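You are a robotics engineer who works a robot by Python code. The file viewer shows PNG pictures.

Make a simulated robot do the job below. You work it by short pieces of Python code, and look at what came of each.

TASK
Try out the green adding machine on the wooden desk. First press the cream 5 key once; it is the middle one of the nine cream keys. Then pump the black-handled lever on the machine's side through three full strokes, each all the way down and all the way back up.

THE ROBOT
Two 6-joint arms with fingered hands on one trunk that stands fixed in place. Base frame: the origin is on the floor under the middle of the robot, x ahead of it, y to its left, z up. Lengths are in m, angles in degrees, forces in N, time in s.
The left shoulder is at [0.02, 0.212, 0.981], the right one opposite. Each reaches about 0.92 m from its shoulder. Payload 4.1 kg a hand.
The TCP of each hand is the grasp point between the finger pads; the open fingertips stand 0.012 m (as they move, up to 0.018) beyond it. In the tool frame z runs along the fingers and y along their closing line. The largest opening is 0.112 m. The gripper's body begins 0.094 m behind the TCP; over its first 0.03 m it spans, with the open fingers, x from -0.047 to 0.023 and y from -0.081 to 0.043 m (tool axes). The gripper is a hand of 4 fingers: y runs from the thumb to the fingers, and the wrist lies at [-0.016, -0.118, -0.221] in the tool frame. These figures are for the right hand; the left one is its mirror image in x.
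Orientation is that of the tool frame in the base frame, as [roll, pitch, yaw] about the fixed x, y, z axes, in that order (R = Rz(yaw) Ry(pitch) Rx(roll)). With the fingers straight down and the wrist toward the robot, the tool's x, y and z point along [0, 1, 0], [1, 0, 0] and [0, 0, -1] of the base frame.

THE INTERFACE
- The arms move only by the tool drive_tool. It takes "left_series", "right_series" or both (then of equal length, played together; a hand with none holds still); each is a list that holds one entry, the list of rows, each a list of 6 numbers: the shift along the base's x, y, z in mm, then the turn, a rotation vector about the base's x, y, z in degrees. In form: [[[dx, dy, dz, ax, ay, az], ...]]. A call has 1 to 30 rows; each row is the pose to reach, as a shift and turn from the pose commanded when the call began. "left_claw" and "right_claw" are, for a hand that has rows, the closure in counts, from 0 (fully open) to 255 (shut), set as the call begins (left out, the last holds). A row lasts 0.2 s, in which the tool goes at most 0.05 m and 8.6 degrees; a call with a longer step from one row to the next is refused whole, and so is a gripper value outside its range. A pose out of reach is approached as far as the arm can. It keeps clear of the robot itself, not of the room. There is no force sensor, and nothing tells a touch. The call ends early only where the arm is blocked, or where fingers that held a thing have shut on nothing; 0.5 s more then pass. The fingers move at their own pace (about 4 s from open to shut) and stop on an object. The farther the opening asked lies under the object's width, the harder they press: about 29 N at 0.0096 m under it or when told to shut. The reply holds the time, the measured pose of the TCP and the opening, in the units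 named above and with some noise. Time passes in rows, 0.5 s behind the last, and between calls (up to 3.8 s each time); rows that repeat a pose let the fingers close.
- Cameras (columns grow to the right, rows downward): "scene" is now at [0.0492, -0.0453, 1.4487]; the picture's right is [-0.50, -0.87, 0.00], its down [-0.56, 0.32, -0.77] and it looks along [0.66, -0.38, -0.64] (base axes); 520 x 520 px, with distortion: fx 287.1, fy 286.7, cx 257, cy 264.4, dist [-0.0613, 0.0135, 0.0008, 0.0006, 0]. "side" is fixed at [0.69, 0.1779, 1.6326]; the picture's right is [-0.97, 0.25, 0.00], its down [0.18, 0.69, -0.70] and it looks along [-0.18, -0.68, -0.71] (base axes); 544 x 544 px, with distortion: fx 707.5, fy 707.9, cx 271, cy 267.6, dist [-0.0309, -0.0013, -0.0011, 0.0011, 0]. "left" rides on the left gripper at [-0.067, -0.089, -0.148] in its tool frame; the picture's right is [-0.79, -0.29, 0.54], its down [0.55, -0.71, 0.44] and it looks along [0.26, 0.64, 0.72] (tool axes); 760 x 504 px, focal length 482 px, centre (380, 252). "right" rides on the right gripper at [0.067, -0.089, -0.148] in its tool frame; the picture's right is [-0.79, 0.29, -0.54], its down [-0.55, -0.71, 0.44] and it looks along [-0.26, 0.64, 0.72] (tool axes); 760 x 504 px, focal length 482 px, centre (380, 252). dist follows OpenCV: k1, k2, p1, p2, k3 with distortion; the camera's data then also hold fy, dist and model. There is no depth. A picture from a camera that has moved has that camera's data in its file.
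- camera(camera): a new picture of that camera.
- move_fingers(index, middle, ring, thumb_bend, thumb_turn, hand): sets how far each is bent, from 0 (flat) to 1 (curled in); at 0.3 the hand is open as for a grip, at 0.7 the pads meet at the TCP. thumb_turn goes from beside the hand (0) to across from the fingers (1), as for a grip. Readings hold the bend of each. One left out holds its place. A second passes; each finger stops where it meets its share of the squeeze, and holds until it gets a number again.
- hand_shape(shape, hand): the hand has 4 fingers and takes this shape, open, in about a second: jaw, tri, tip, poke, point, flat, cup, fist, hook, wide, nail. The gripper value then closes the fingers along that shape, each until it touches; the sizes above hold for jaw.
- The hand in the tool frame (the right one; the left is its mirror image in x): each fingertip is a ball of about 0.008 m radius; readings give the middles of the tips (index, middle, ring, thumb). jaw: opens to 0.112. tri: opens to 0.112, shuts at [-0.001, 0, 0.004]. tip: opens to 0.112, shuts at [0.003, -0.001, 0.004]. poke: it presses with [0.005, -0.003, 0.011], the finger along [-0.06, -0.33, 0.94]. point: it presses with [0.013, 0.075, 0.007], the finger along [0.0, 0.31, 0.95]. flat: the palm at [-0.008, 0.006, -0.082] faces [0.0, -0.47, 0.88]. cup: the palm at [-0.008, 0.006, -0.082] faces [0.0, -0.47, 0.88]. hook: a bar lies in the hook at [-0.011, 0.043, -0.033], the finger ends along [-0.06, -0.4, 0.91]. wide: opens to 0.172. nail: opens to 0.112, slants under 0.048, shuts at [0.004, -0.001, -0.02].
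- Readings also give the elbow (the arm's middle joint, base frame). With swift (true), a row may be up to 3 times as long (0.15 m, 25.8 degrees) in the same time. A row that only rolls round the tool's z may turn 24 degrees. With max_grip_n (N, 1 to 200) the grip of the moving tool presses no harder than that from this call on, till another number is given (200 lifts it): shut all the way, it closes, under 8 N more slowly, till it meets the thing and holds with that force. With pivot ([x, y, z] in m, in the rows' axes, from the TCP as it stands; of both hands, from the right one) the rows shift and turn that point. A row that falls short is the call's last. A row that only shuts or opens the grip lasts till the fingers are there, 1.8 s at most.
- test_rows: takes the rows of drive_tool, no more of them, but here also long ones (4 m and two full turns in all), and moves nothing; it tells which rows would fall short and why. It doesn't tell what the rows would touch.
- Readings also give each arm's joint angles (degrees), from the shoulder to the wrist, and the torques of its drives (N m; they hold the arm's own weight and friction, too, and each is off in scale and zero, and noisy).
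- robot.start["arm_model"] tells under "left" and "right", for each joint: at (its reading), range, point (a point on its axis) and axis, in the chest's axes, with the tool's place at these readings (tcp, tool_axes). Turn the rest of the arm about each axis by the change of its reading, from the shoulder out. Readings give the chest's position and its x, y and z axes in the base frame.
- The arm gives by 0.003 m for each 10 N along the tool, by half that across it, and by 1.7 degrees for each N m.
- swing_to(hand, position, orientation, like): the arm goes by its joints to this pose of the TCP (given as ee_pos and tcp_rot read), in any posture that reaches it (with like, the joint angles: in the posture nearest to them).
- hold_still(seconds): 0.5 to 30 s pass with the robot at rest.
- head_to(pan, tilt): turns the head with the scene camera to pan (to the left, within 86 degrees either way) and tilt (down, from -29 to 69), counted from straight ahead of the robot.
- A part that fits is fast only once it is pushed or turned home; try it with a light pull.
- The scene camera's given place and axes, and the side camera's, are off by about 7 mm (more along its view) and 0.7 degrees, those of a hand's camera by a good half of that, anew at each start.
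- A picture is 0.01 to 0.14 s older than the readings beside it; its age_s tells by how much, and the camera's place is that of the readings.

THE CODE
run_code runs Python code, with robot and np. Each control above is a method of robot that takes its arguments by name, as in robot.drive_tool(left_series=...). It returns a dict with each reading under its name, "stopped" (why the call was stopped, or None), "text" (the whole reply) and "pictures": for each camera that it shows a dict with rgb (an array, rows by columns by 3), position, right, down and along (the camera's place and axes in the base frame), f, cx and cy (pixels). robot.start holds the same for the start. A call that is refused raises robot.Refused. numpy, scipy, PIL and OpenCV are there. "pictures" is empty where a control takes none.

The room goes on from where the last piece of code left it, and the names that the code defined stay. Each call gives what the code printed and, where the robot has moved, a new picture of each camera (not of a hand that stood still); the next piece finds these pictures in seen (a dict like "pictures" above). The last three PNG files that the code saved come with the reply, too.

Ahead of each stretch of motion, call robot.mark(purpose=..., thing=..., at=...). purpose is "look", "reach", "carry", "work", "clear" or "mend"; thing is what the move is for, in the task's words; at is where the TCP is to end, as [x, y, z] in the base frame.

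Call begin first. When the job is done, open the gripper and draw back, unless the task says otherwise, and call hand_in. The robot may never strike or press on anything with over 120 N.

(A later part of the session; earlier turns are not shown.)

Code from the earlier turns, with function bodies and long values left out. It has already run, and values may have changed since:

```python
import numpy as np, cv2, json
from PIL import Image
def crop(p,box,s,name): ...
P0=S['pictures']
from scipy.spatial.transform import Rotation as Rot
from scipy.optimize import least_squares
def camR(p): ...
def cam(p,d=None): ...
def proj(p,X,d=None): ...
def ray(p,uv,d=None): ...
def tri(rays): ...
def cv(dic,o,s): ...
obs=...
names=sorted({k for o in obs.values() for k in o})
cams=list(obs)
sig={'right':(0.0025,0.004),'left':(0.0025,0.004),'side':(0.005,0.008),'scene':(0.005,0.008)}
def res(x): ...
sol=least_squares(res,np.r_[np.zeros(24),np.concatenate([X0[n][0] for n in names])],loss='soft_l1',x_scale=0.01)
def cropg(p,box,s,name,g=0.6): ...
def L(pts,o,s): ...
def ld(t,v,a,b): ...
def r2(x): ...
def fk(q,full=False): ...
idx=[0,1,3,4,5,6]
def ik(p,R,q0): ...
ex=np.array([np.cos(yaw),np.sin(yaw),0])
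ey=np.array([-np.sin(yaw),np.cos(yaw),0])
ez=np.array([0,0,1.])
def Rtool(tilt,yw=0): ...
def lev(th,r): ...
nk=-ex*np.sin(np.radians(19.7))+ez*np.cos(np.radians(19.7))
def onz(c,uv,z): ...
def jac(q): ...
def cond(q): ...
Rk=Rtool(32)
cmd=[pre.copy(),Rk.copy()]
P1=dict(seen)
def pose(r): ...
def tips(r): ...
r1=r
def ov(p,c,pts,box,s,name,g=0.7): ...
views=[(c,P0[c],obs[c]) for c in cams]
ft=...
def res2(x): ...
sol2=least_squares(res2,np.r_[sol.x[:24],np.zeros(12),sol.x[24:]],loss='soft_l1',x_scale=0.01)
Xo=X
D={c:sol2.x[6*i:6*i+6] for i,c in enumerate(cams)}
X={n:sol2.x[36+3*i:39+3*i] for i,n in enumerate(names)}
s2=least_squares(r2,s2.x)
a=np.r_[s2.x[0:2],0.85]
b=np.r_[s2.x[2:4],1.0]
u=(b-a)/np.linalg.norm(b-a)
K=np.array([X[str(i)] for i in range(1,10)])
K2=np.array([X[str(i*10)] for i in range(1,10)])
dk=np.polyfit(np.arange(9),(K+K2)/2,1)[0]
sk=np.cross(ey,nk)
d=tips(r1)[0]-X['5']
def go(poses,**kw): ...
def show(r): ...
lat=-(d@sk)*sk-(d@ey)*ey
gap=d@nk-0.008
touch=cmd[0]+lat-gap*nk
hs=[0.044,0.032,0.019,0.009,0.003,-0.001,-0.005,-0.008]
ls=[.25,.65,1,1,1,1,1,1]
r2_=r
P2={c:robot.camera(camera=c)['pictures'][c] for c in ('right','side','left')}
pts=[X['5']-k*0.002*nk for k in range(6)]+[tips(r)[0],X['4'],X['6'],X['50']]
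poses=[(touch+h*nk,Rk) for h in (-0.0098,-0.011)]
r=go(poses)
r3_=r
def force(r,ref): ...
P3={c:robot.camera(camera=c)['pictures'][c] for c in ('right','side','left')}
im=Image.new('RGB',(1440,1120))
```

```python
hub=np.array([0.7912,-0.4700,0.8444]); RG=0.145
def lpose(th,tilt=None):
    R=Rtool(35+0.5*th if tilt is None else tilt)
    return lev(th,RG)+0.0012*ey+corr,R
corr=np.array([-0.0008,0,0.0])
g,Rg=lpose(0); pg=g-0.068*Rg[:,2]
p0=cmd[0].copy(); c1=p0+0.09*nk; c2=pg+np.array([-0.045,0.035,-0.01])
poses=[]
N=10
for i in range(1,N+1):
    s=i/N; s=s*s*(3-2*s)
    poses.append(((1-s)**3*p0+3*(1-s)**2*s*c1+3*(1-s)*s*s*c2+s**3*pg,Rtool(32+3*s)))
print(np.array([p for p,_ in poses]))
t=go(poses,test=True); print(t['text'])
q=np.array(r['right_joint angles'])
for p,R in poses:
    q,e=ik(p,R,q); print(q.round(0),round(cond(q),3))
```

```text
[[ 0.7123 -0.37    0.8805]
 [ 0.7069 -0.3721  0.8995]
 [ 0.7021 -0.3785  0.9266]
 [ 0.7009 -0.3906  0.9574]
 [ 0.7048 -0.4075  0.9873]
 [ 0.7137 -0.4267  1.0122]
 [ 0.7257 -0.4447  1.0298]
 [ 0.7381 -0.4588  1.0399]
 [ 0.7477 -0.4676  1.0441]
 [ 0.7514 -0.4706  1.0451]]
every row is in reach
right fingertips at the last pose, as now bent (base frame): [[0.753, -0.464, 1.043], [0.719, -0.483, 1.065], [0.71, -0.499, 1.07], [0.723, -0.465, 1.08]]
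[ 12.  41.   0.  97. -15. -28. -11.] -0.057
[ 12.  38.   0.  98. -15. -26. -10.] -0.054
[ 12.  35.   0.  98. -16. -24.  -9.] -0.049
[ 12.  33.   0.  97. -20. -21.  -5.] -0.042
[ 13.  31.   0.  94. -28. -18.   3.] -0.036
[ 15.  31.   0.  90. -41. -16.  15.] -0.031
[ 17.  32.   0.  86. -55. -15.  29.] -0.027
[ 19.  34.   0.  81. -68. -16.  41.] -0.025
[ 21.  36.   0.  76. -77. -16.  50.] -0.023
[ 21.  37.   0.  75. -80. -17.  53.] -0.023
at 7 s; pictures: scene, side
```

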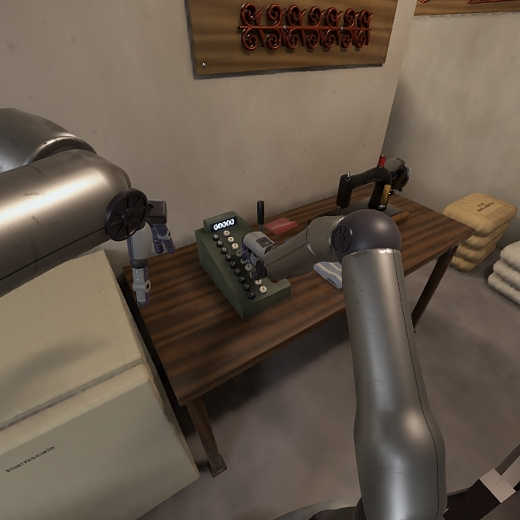

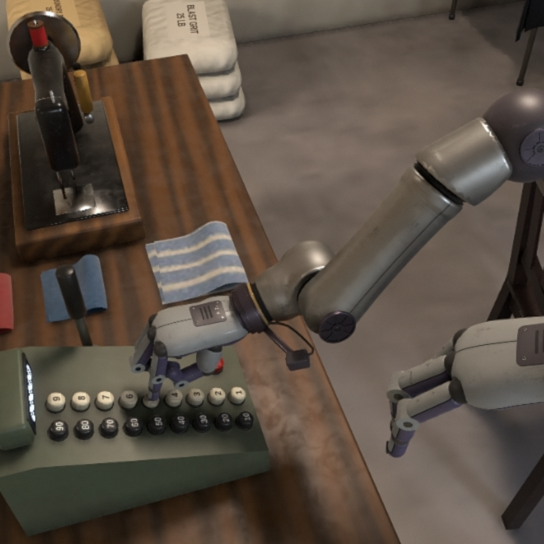

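```python
robot.mark(purpose='reach',thing='black-handled lever',at=pg.tolist())
r=go(poses); show(r)
if r['stopped'] is None:
    r=robot.hand_shape(shape='tri',hand='right'); show(r)
r4=r
P4={c:robot.camera(camera=c)['pictures'][c] for c in ('right','side','left','scene')}
def ring(th,rr,rad=0.0115,n=16):
    t=np.radians(th); b=ex*np.cos(t)+ez*np.sin(t)
    return [lev(th,rr)+rad*(np.cos(a)*b+np.sin(a)*ey) for a in np.linspace(0,2*np.pi,n,endpoint=False)]
pts=ring(0,0.1723)+ring(0,0.09)+list(tips(r))+[hub,X['5'],X['9'],X['7']]
ov(P4['right'],'right',pts,(160,200,560,504),3,'o_right.png')
ov(P4['side'],'side',pts,(0,160,280,450),4,'o_side.png')
ov(P4['left'],'left',pts,(340,0,660,200),3,'o_left.png')
```

```text
stopped None
time_s: 9.2
right_ee_pos: [0.7505, -0.472, 1.0458]
right_tcp_rot: [145.0, 0.1, 92.6]
right_grip_width: 0.0
right_shape: poke
right_bend: [0.71, 0.91, 0.94, 1.0, 1.0]
right_fingertips: [[0.006, 0.0002, 0.0033], [-0.0108, -0.0159, -0.0351], [-0.0264, -0.0213, -0.0452], [0.0068, -0.0027, -0.0449]]
right_joint angles: [21.0, 36.7, 0.0, 74.7, -80.1, -16.5, 53.2]
right_joint torques: [-4.48, -18.18, 0.24, -8.78, 0.13, -0.96, 0.16]
right_elbow: [0.2543, -0.3918, 1.2092]
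right joints allow a turn about the tool's z of: [0.0, -30.0]
err mm [-0.8825 -1.4295  0.6977] deg [-0.0999 -0.0045 -0.    ]
stopped None
time_s: 10.1
right_ee_pos: [0.7502, -0.4721, 1.0456]
right_tcp_rot: [145.0, 0.1, 92.6]
right_grip_width: 0.1004
right_shape: tri
right_bend: [0.31, 0.36, 0.94, 0.34, 0.98]
right_fingertips: [[0.012, 0.0621, 0.0043], [-0.0113, 0.056, 0.0041], [-0.0264, -0.0213, -0.0452], [-0.0002, -0.061, 0.0032]]
right_joint angles: [21.0, 36.7, 0.0, 74.9, -79.6, -16.5, 52.8]
right_joint torques: [-4.5, -18.44, 0.25, -8.89, 0.09, -1.01, 0.16]
right_elbow: [0.2576, -0.3901, 1.2085]
err mm [-1.1825 -1.5295  0.4977] deg [-0.0999 -0.0045 -0.    ]
at 10 s; pictures: scene, right, side, o_right.png, o_side.png, o_left.png
```

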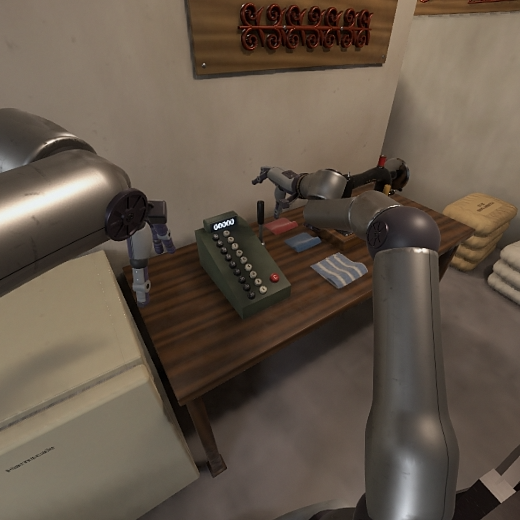

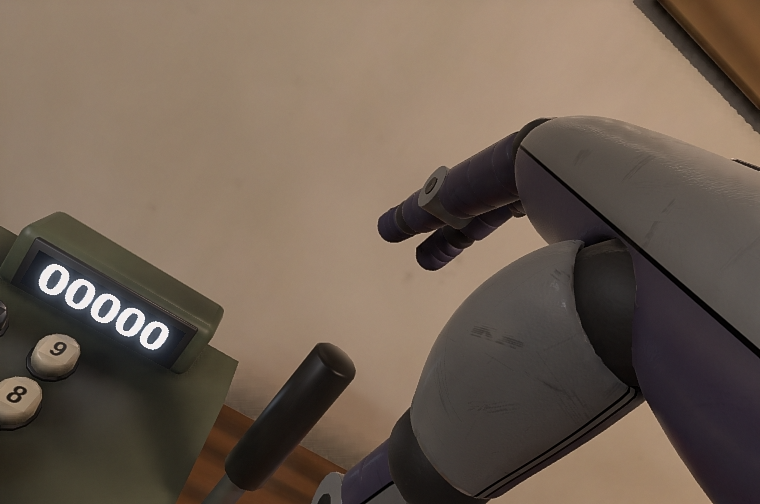

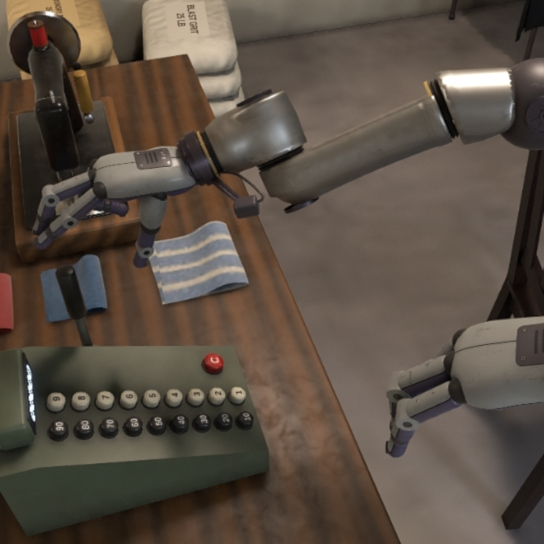

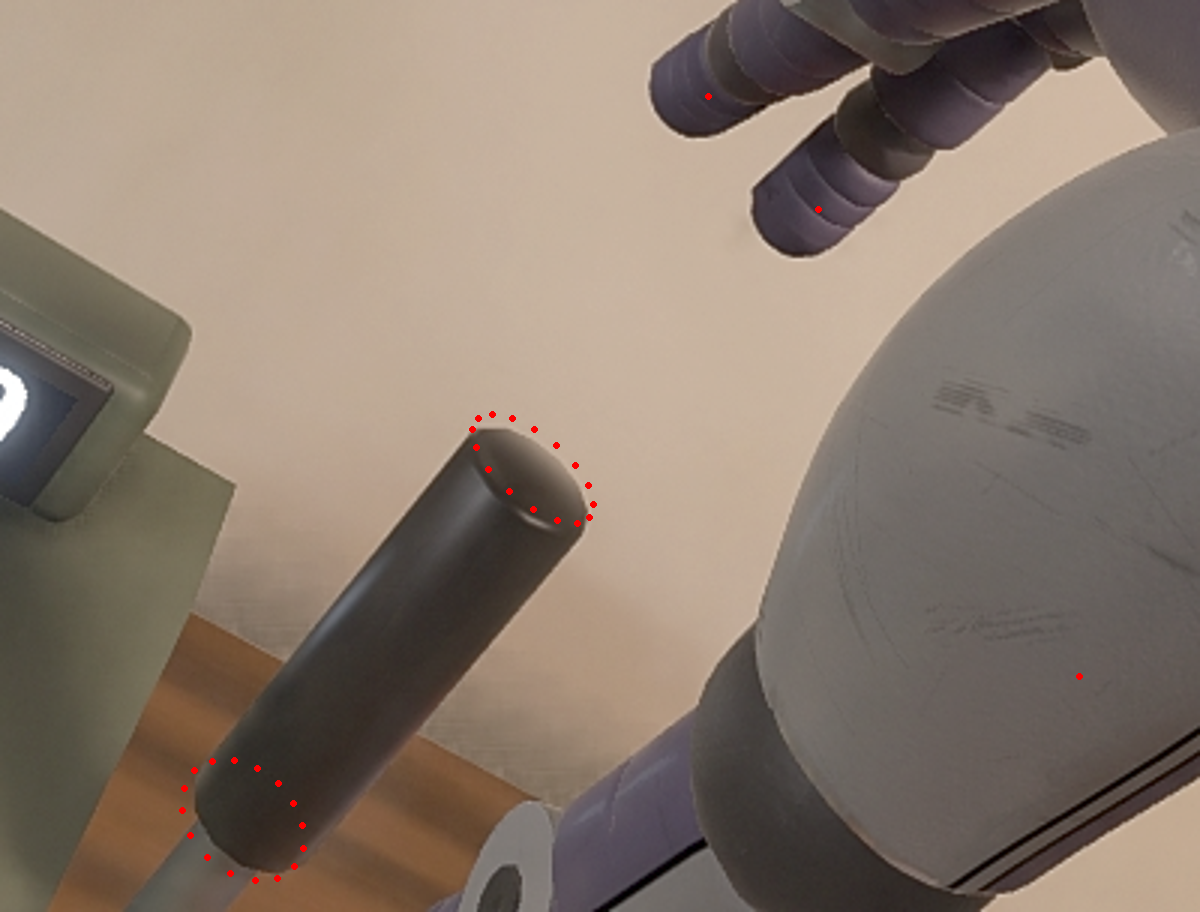

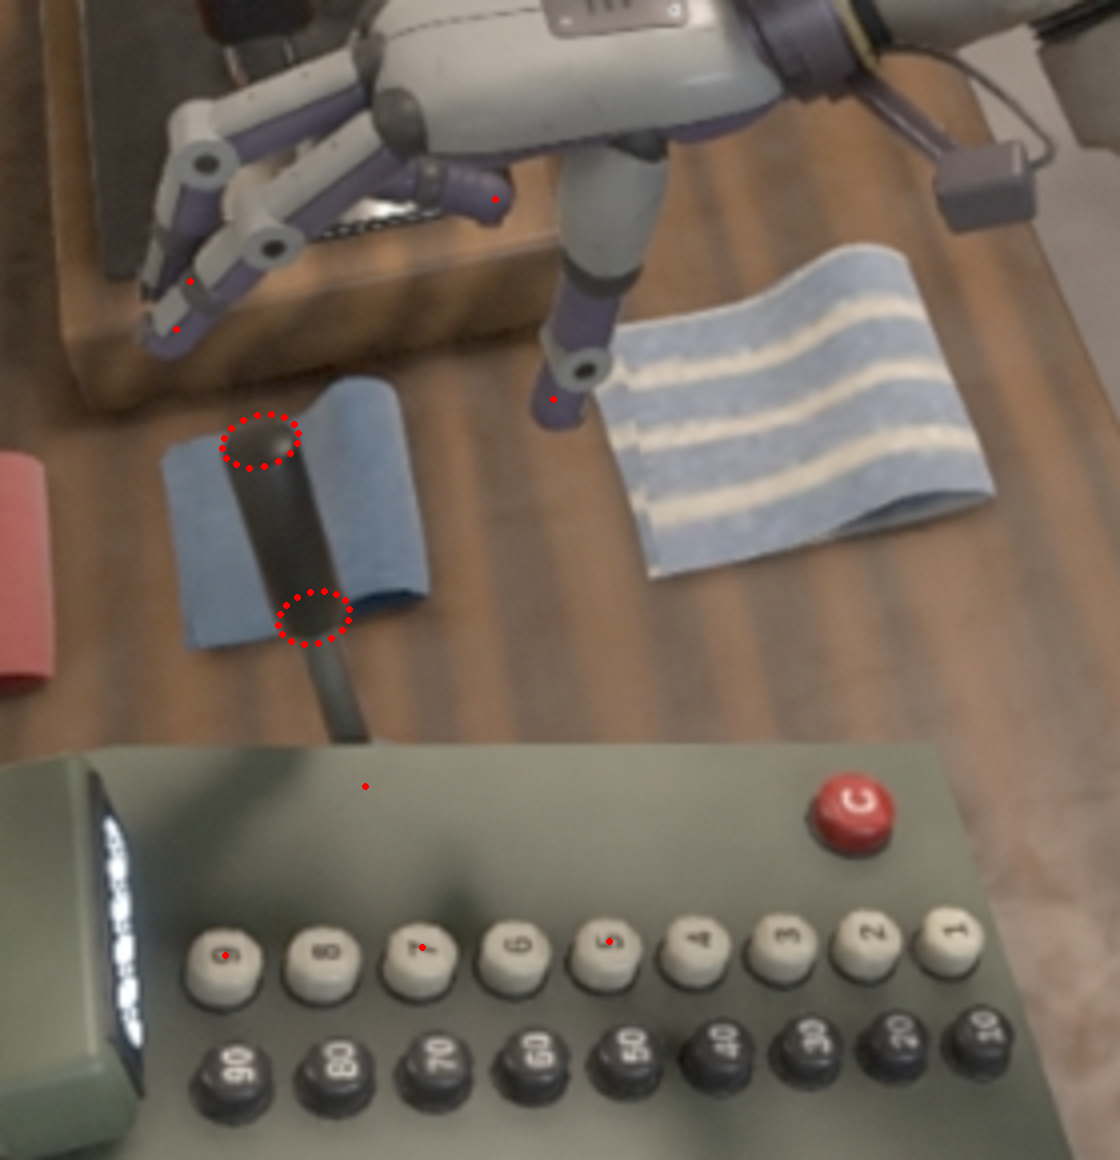

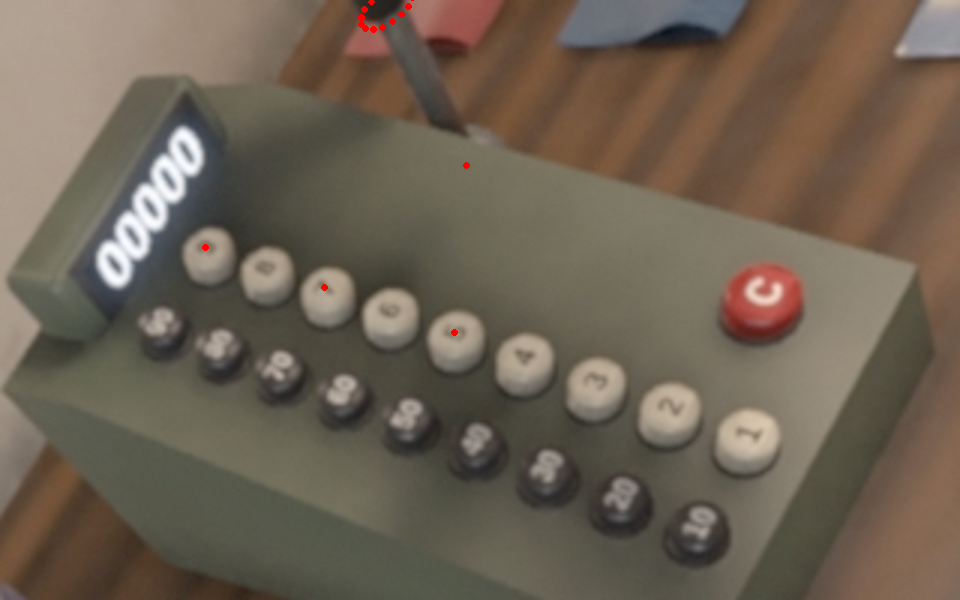

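```python
corr=np.array([0.0005,0.0010,-0.001])
g,Rg=lpose(0); p0=cmd[0].copy()
sm=lambda s:s*s*(3-2*s)
poses=[(p0+(g-p0)*sm(i/8),Rg) for i in range(1,9)]+[(g,Rg)]*4
robot.mark(purpose='reach',thing='black-handled lever',at=g.tolist())
r=go(poses,right_claw=255,max_grip_n=15); show(r); r5=r
def look(r,th):
    P={c:robot.camera(camera=c)['pictures'][c] for c in ('right','side','left')}
    pts=ring(th,0.171)+ring(th,0.09)+list(tips(r))+[hub]+[lev(th,k) for k in (.03,.05,.07)]
    ov(P['right'],'right',pts,(160,200,560,504),2,'o_right.png')
    ov(P['side'],'side',pts,(20,220,280,400),4,'o_side.png')
    ov(P['left'],'left',pts,(340,0,700,160),3,'o_left.png')
    t=np.radians(th); b=ex*np.cos(t)+ez*np.sin(t); a=ez*np.cos(t)-ex*np.sin(t)
    print('tips (back, left, along) mm\n',((tips(r)-hub)@np.array([b,ey,a]).T*1000).round(1))
    return P
P5=look(r,0)
```

```text
stopped None
time_s: 13.3
right_ee_pos: [0.792, -0.4681, 0.9898]
right_tcp_rot: [145.0, 0.1, 92.6]
right_grip_width: 0.0648
right_shape: tri
right_bend: [0.61, 0.6, 0.94, 0.33, 0.97]
right_fingertips: [[0.0082, 0.0203, 0.0052], [-0.0114, 0.0226, 0.0039], [-0.0264, -0.0213, -0.0452], [0.0001, -0.0615, 0.0039]]
right_joint angles: [20.8, 46.7, 0.0, 65.7, -76.4, -16.5, 49.5]
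right_joint torques: [-5.01, -19.67, 0.18, -8.99, -0.02, -1.03, 0.2]
right_elbow: [0.299, -0.3903, 1.1586]
right joints allow a turn about the tool's z of: [0.0, -20.0]
err mm [ 0.3544 -0.2988  1.4   ] deg [-0.0999 -0.0045 -0.    ]
tips (back, left, along) mm
 [[ 20.5  10.1 152.8]
 [ 21.6  -9.5 155.2]
 [-42.5 -24.5 170.3]
 [-47.3   1.9 106.9]]
at 14 s; pictures: scene, right, side, o_right.png, o_side.png, o_left.png
```

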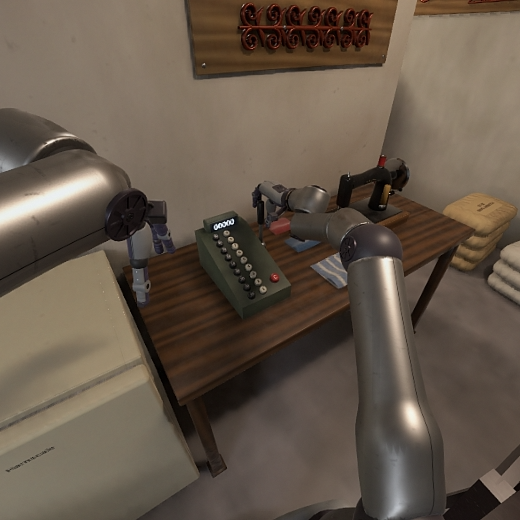

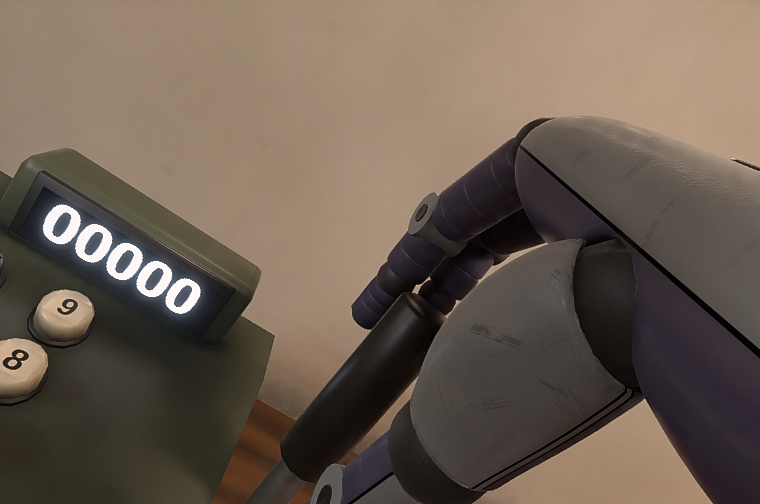

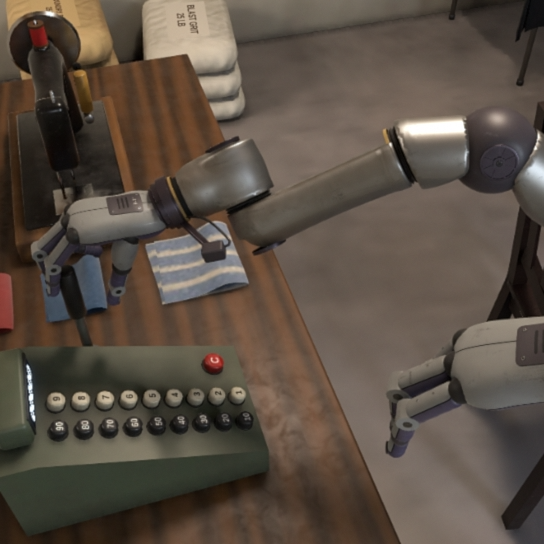

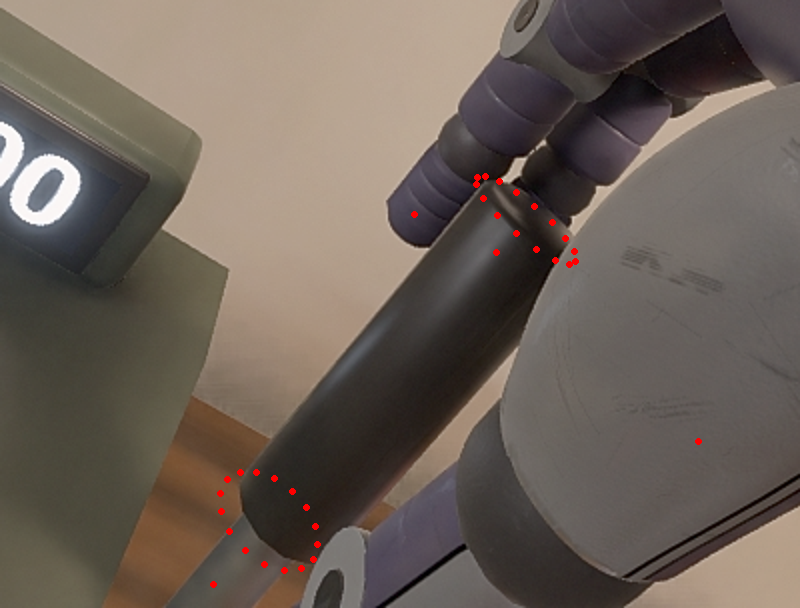

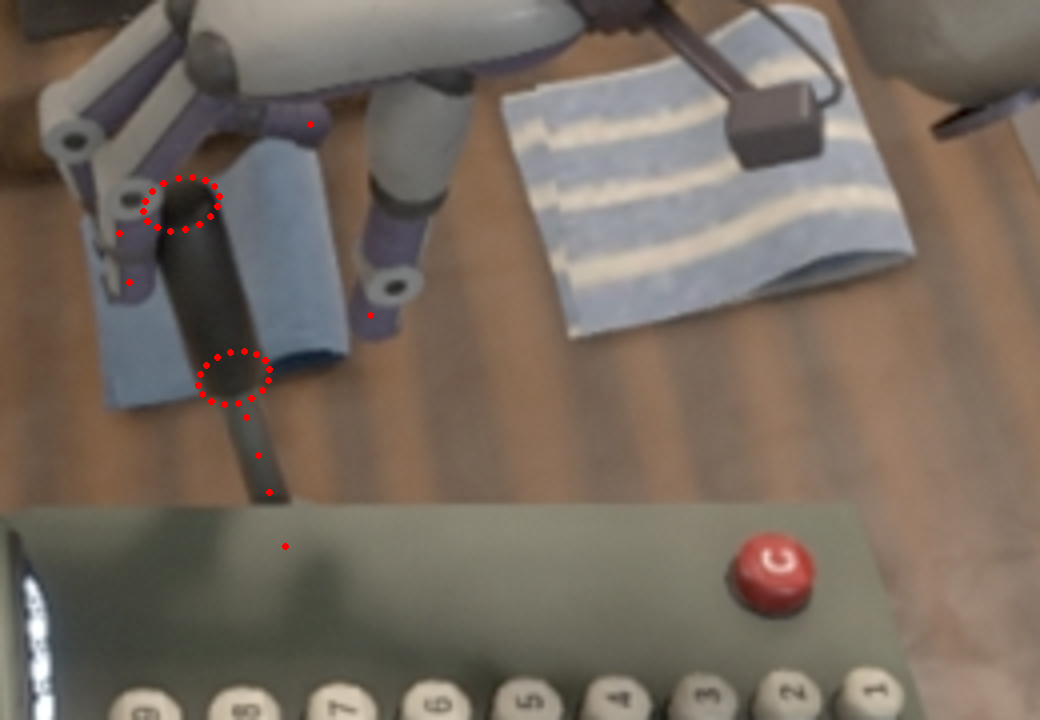

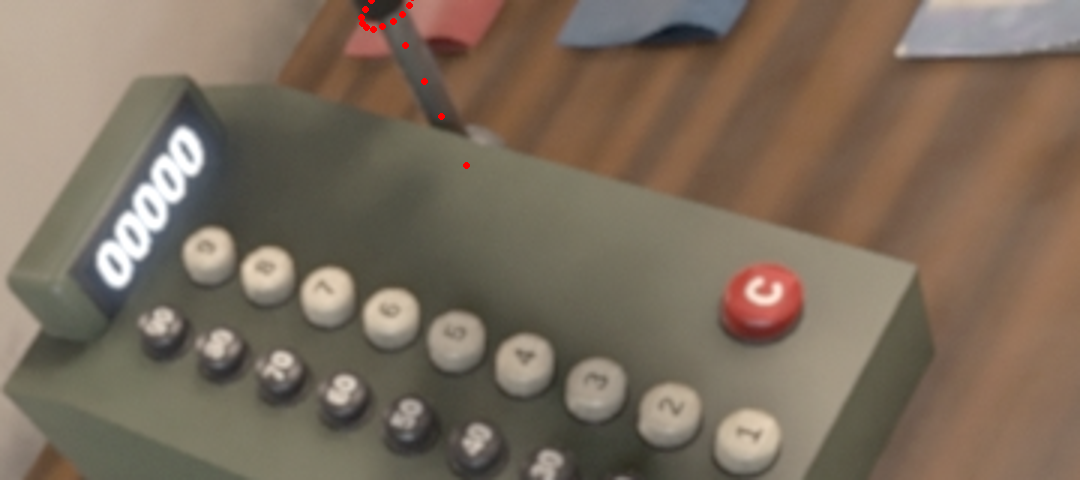

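```python
P6={c:robot.camera(camera=c)['pictures'][c] for c in ('right','side','scene')}
cropg(P6['right'],(160,100,660,504),2,'o_right.png')
cropg(P6['side'],(20,180,200,360),6,'o_side.png')
cropg(P6['scene'],(235,170,315,255),10,'o_scene.png')
t=go([(g,Rg)],test=True); print(t['text']); print(tips(r5))
```

```text
every row is in reach
right fingertips at the last pose, as now bent (base frame): [[0.799, -0.46, 0.991], [0.801, -0.478, 0.992], [0.742, -0.497, 1.02], [0.765, -0.468, 0.962]]
[[ 0.8112 -0.459   0.9972]
 [ 0.8132 -0.4785  0.9996]
 [ 0.7499 -0.4964  1.0147]
 [ 0.7439 -0.4703  0.9513]]
at 14 s; pictures: scene, right, side, o_right.png, o_side.png, o_scene.png
```

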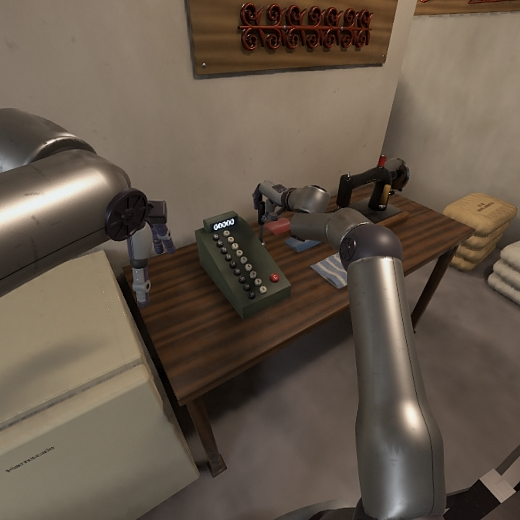

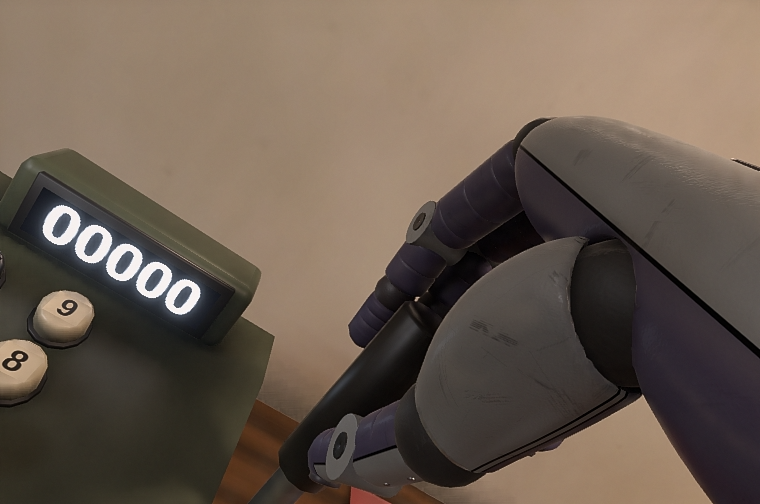

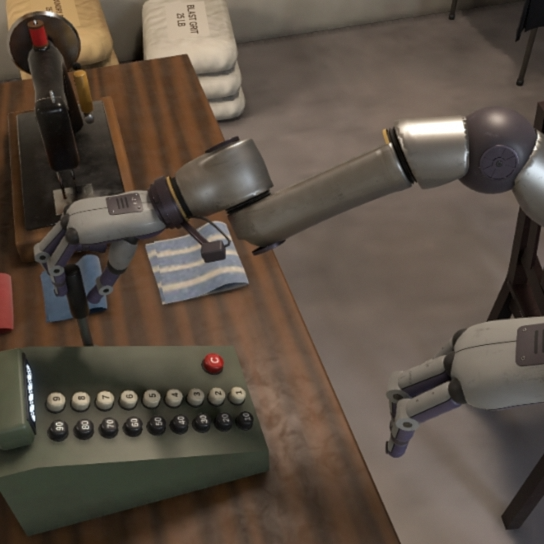

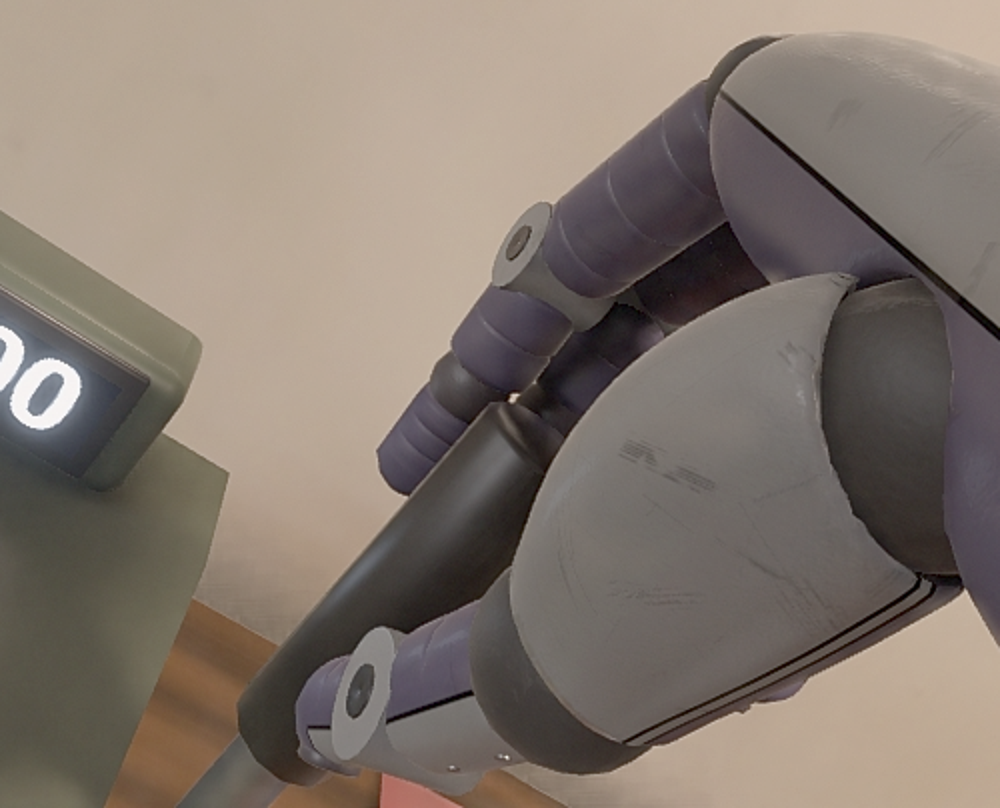

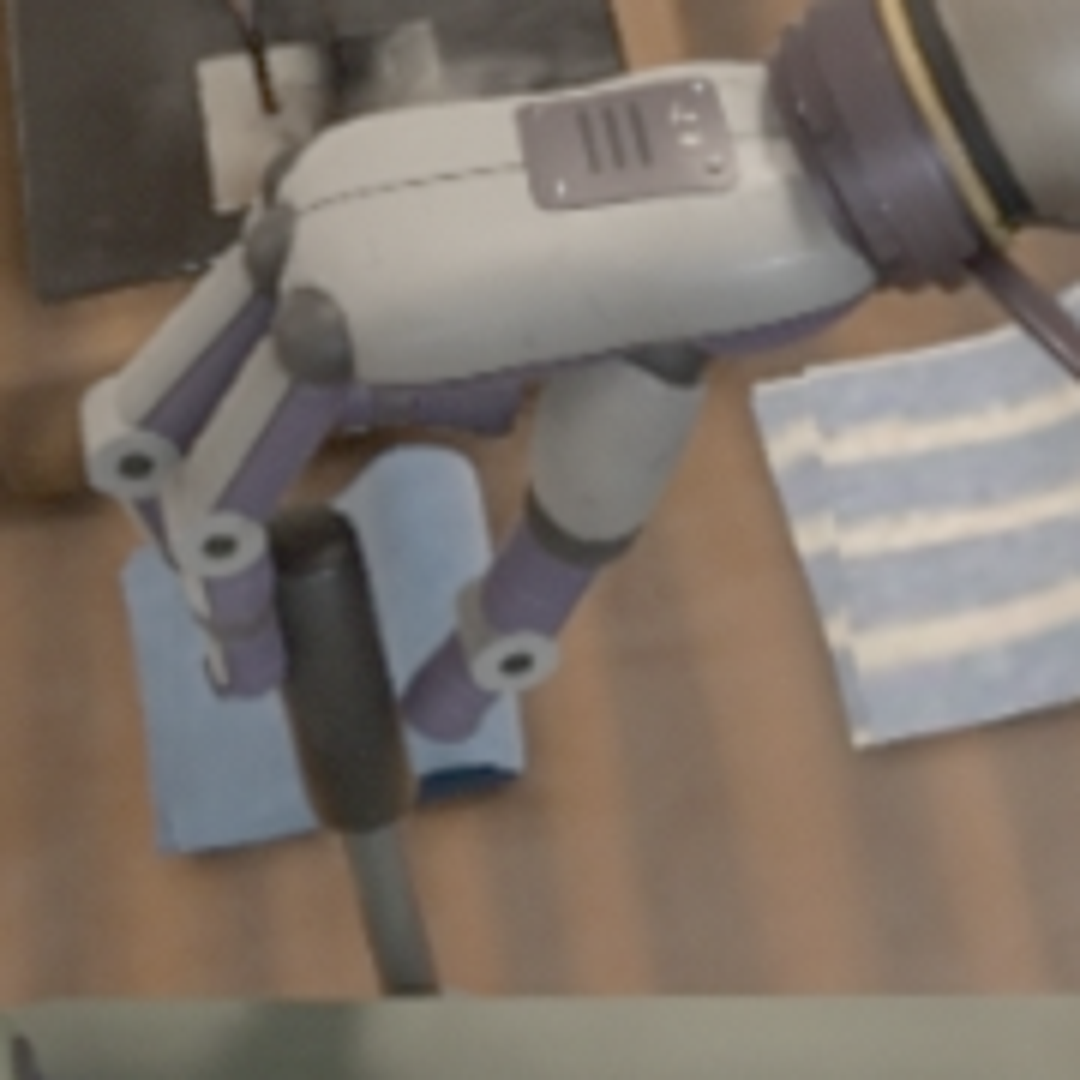

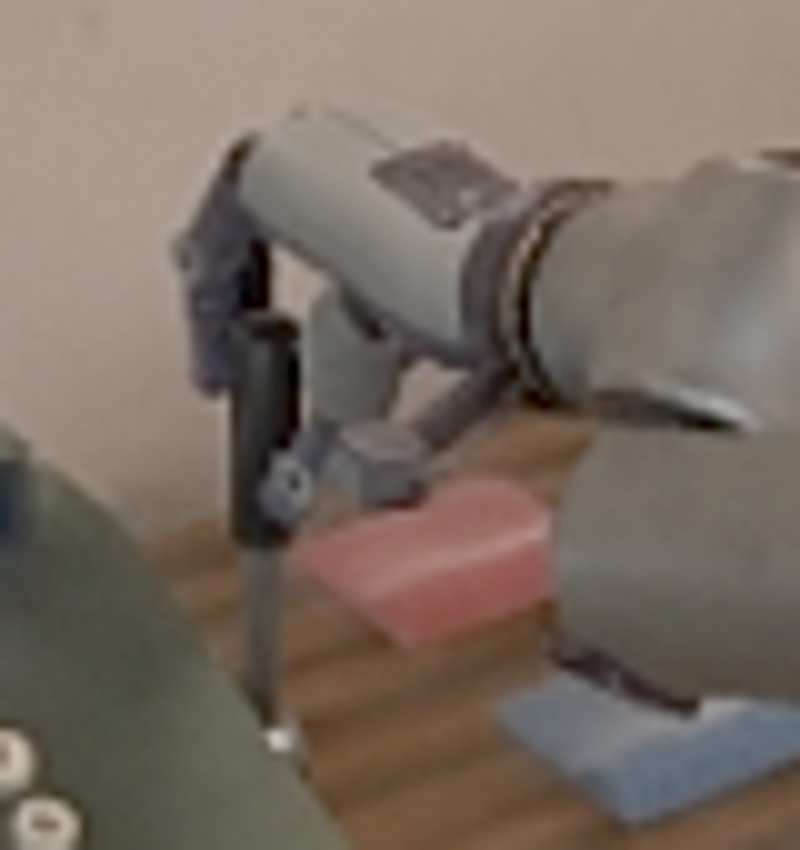

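```python
def arc(a,b,n): return [lpose(a+(b-a)*(0.5-0.5*np.cos(np.pi*i/n))) for i in range(1,n+1)]
poses=arc(0,40,10)
robot.mark(purpose='work',thing='black-handled lever',at=poses[-1][0].tolist())
r=go(poses); show(r); r7=r
P7=look(r,42)
```

```text
stopped None
time_s: 16.8
right_ee_pos: [0.6996, -0.4709, 0.9556]
right_tcp_rot: [124.6, -0.1, 92.3]
right_grip_width: 0.0072
right_shape: tri
right_bend: [0.72, 0.72, 1.0, 0.55, 0.99]
right_fingertips: [[0.0055, -0.0022, 0.0031], [-0.0105, -0.0002, 0.0038], [-0.027, -0.0237, -0.0632], [0.0024, -0.0326, 0.0027]]
right_joint angles: [26.0, 39.4, 0.0, 99.3, -35.7, -56.0, 2.7]
right_joint torques: [-0.89, -16.09, 0.27, -5.24, 0.31, -0.53, -0.12]
right_elbow: [0.2577, -0.4104, 1.1879]
right joints allow a turn about the tool's z of: [170.0, -110.0]
err mm [1.0627 1.1293 1.1236] deg [ 0.117  -0.3954 -0.3003]
tips (back, left, along) mm
 [[  5.    8.8 140.4]
 [  7.   -7.3 140.2]
 [-31.5 -23.4 199.9]
 [-24.7   5.8 133.7]]
at 17 s; pictures: scene, right, side, o_right.png, o_side.png, o_left.png
```

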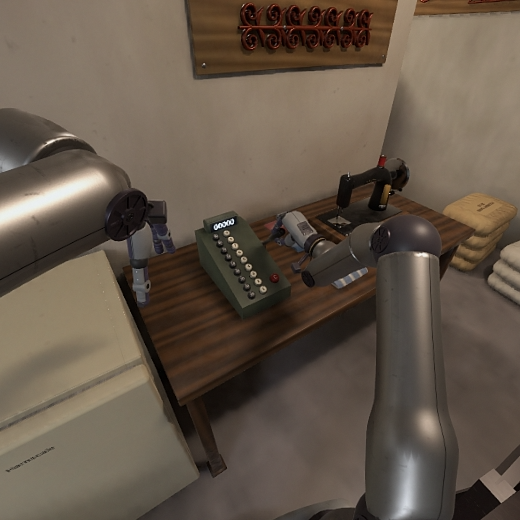

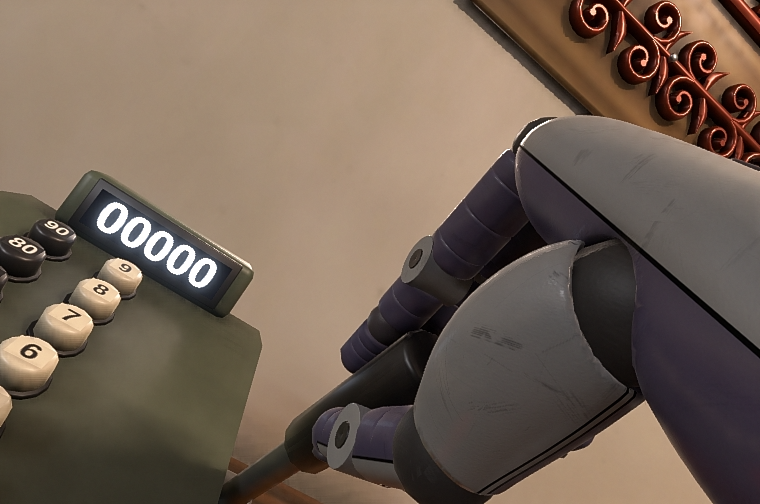

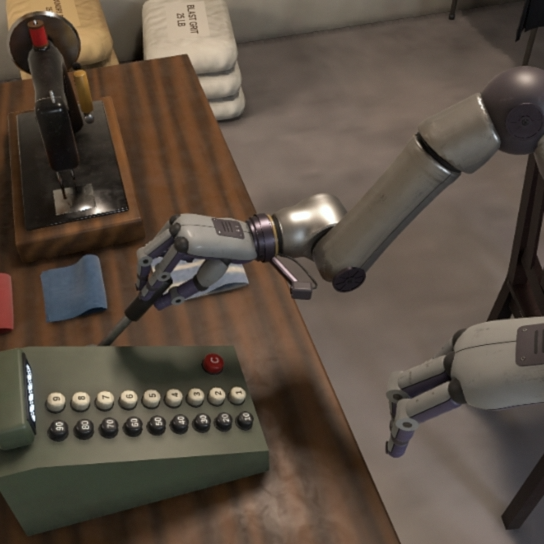

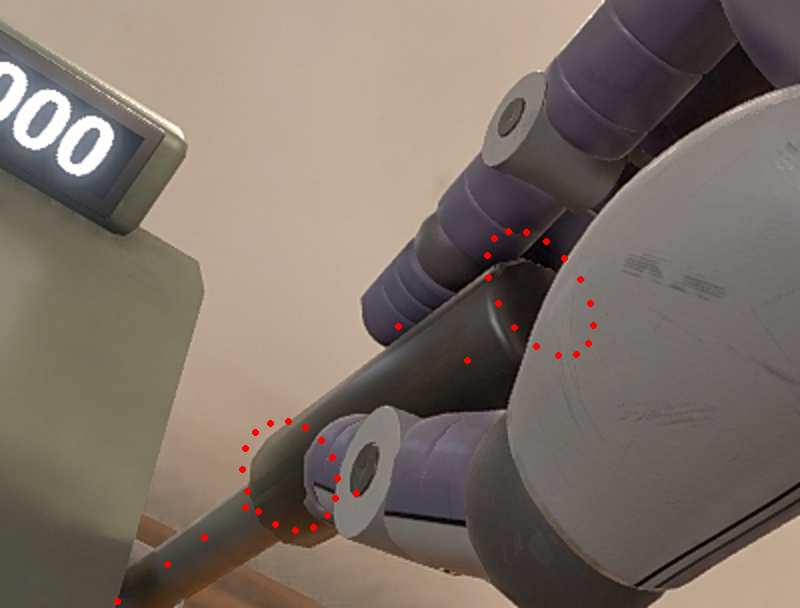

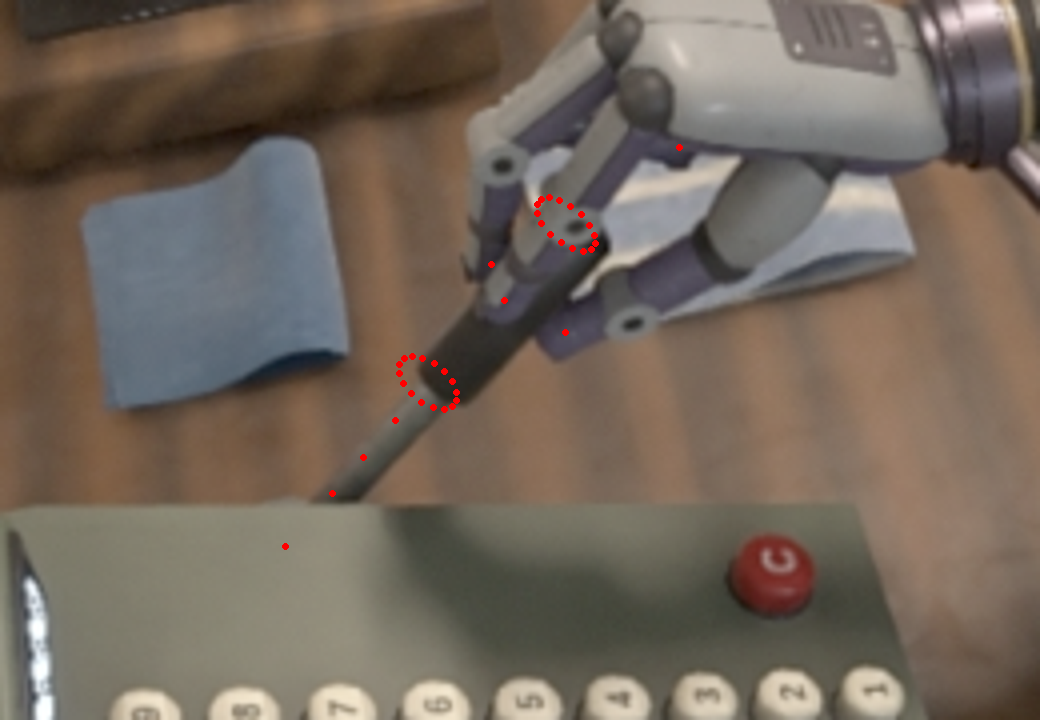

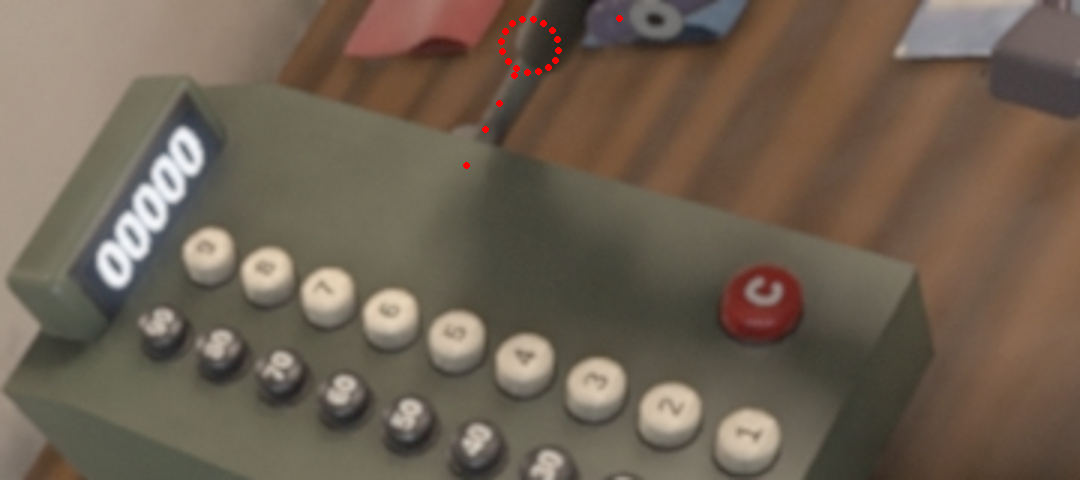

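```python
def lpose(th):
    return lev(th,RG)+(0.0012-0.0015*np.clip(th/50,0,1))*ey+corr,Rtool(35+0.5*max(th,0))
poses=arc(40,53,5)
robot.mark(purpose='work',thing='black-handled lever',at=poses[-1][0].tolist())
r=go(poses); show(r); r8=r
print(force(r8,r7))
P8=look(r,58)
```

```text
stopped None
time_s: 18.1
right_ee_pos: [0.6773, -0.4717, 0.9338]
right_tcp_rot: [118.0, 0.0, 92.5]
right_grip_width: 0.0072
right_shape: tri
right_bend: [0.72, 0.73, 1.0, 0.55, 0.99]
right_fingertips: [[0.0055, -0.0022, 0.0031], [-0.0117, -0.0014, 0.0026], [-0.027, -0.0237, -0.0632], [0.0024, -0.0326, 0.0027]]
right_joint angles: [29.3, 42.9, 0.0, 103.8, -36.9, -70.3, -0.8]
right_joint torques: [0.24, -15.08, 0.17, -4.03, 0.96, 0.24, -0.33]
right_elbow: [0.2664, -0.4261, 1.1655]
right joints allow a turn about the tool's z of: [170.0, -150.0]
err mm [1.2693 2.8528 3.1368] deg [ 0.0222 -0.4995 -0.1   ]
[0.7354 1.5811 3.029 ]
tips (back, left, along) mm
 [[ 13.5   9.  140.7]
 [ 14.3  -8.2 141.3]
 [-12.6 -23.4 205.4]
 [-16.9   5.9 139. ]]
at 18 s; pictures: scene, right, side, o_right.png, o_side.png, o_left.png
```

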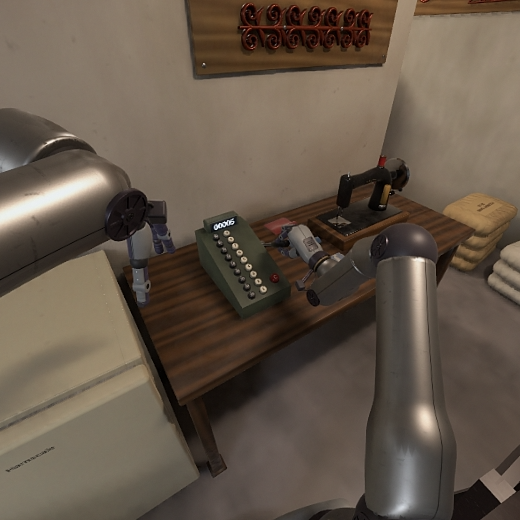

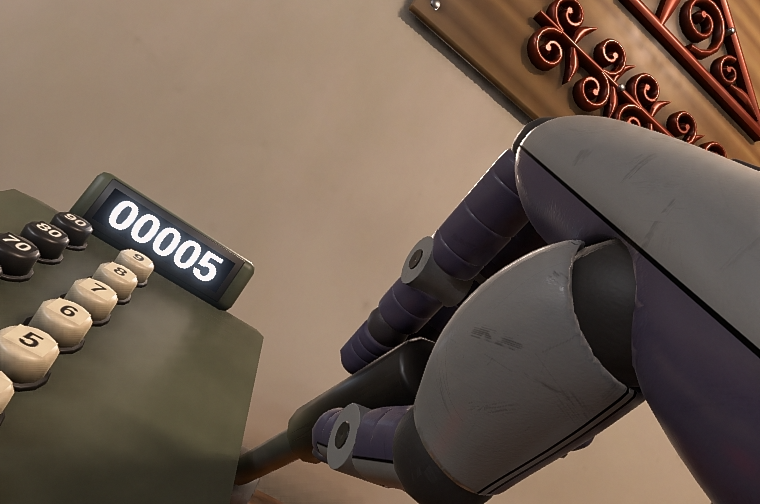

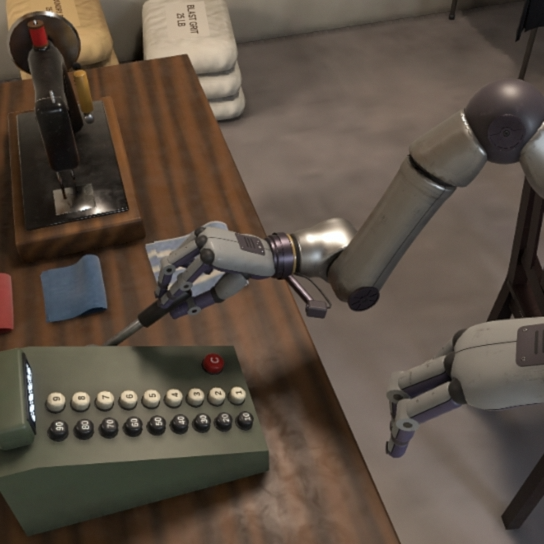

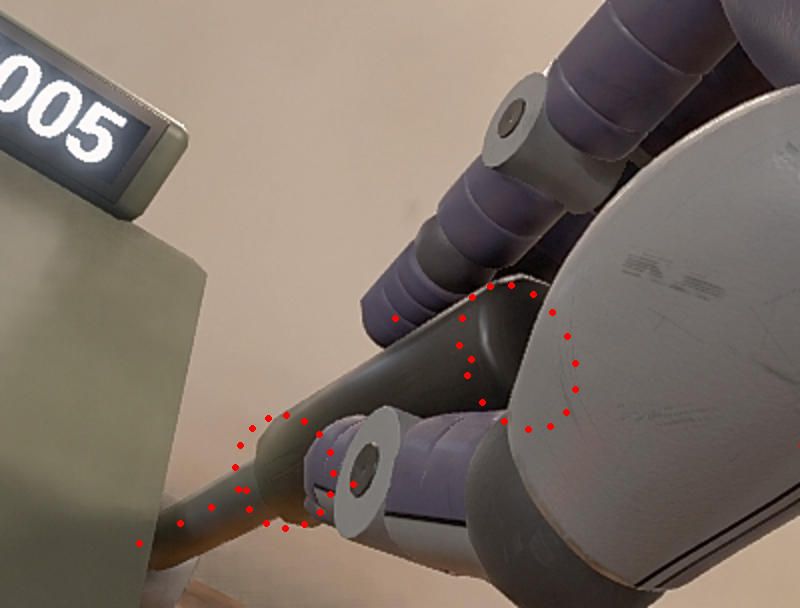

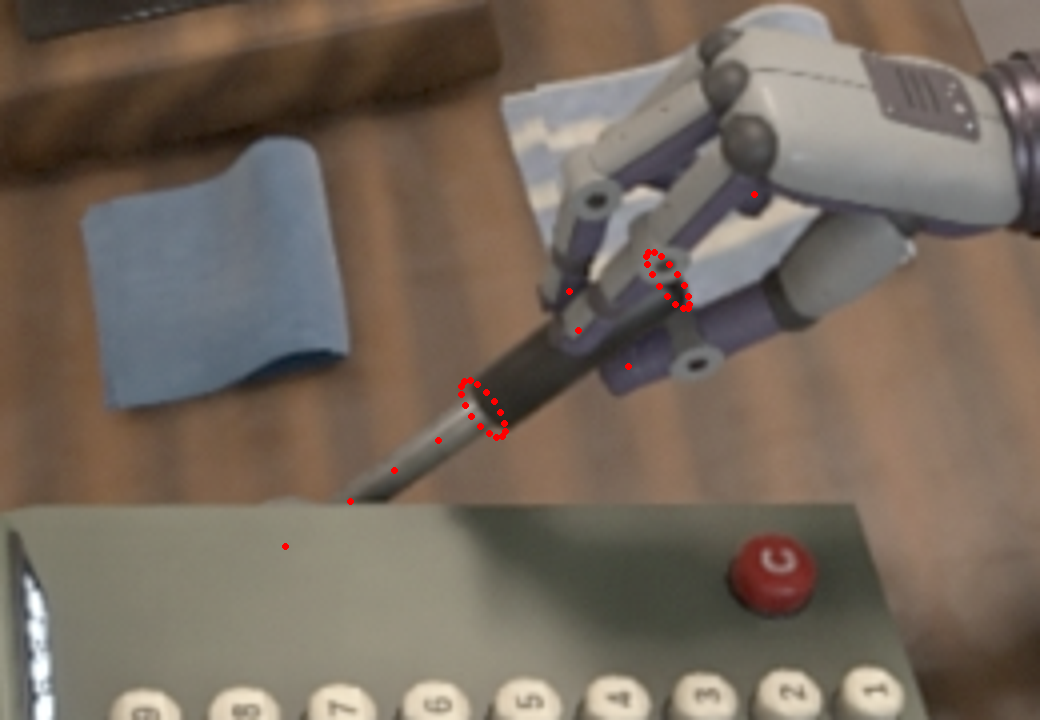

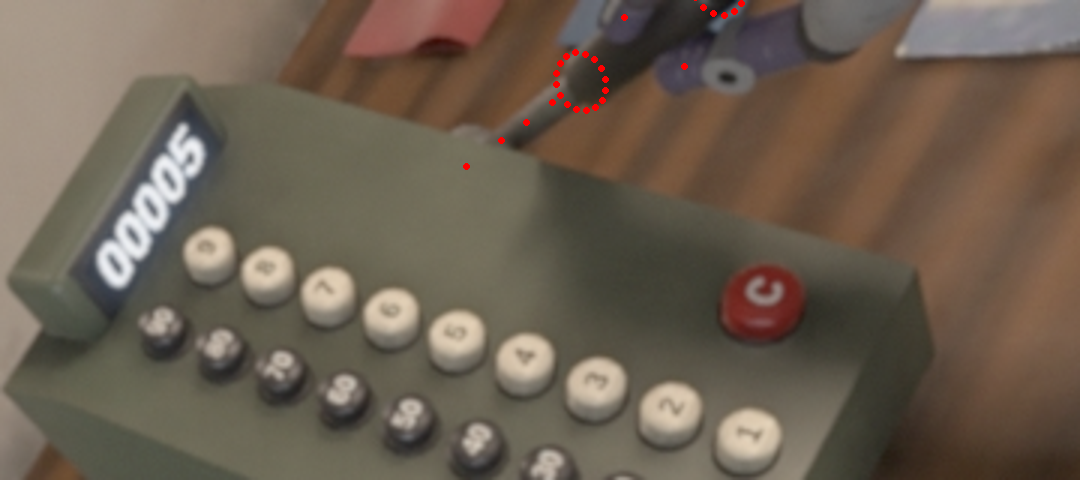

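```python
poses=arc(53,56,2)
robot.mark(purpose='work',thing='black-handled lever',at=poses[-1][0].tolist())
r=go(poses); show(r); r9=r
print(force(r9,r8))
P9=look(r,58)
```

```text
stopped None
time_s: 18.9
right_ee_pos: [0.6731, -0.4721, 0.9271]
right_tcp_rot: [116.6, -0.1, 92.5]
right_grip_width: 0.0072
right_shape: tri
right_bend: [0.72, 0.73, 1.0, 0.55, 0.99]
right_fingertips: [[0.0055, -0.0022, 0.0031], [-0.0117, -0.0014, 0.0026], [-0.027, -0.0237, -0.0632], [0.0024, -0.0326, 0.0027]]
right_joint angles: [30.1, 44.0, 0.0, 104.5, -37.4, -73.4, -1.4]
right_joint torques: [0.43, -15.3, 0.32, -3.21, 1.05, -0.05, -0.4]
right_elbow: [0.2664, -0.429, 1.1601]
right joints allow a turn about the tool's z of: [160.0, -150.0]
err mm [1.4731 2.6528 2.617 ] deg [ 0.1177 -0.3952 -0.1003]
[ 4.2217 -0.5908 -0.7907]
tips (back, left, along) mm
 [[  5.7   8.8 140.7]
 [  6.4  -8.4 141.2]
 [-22.  -23.6 204.7]
 [-24.6   5.7 138.2]]
at 19 s; pictures: scene, right, side, o_right.png, o_side.png, o_left.png
```

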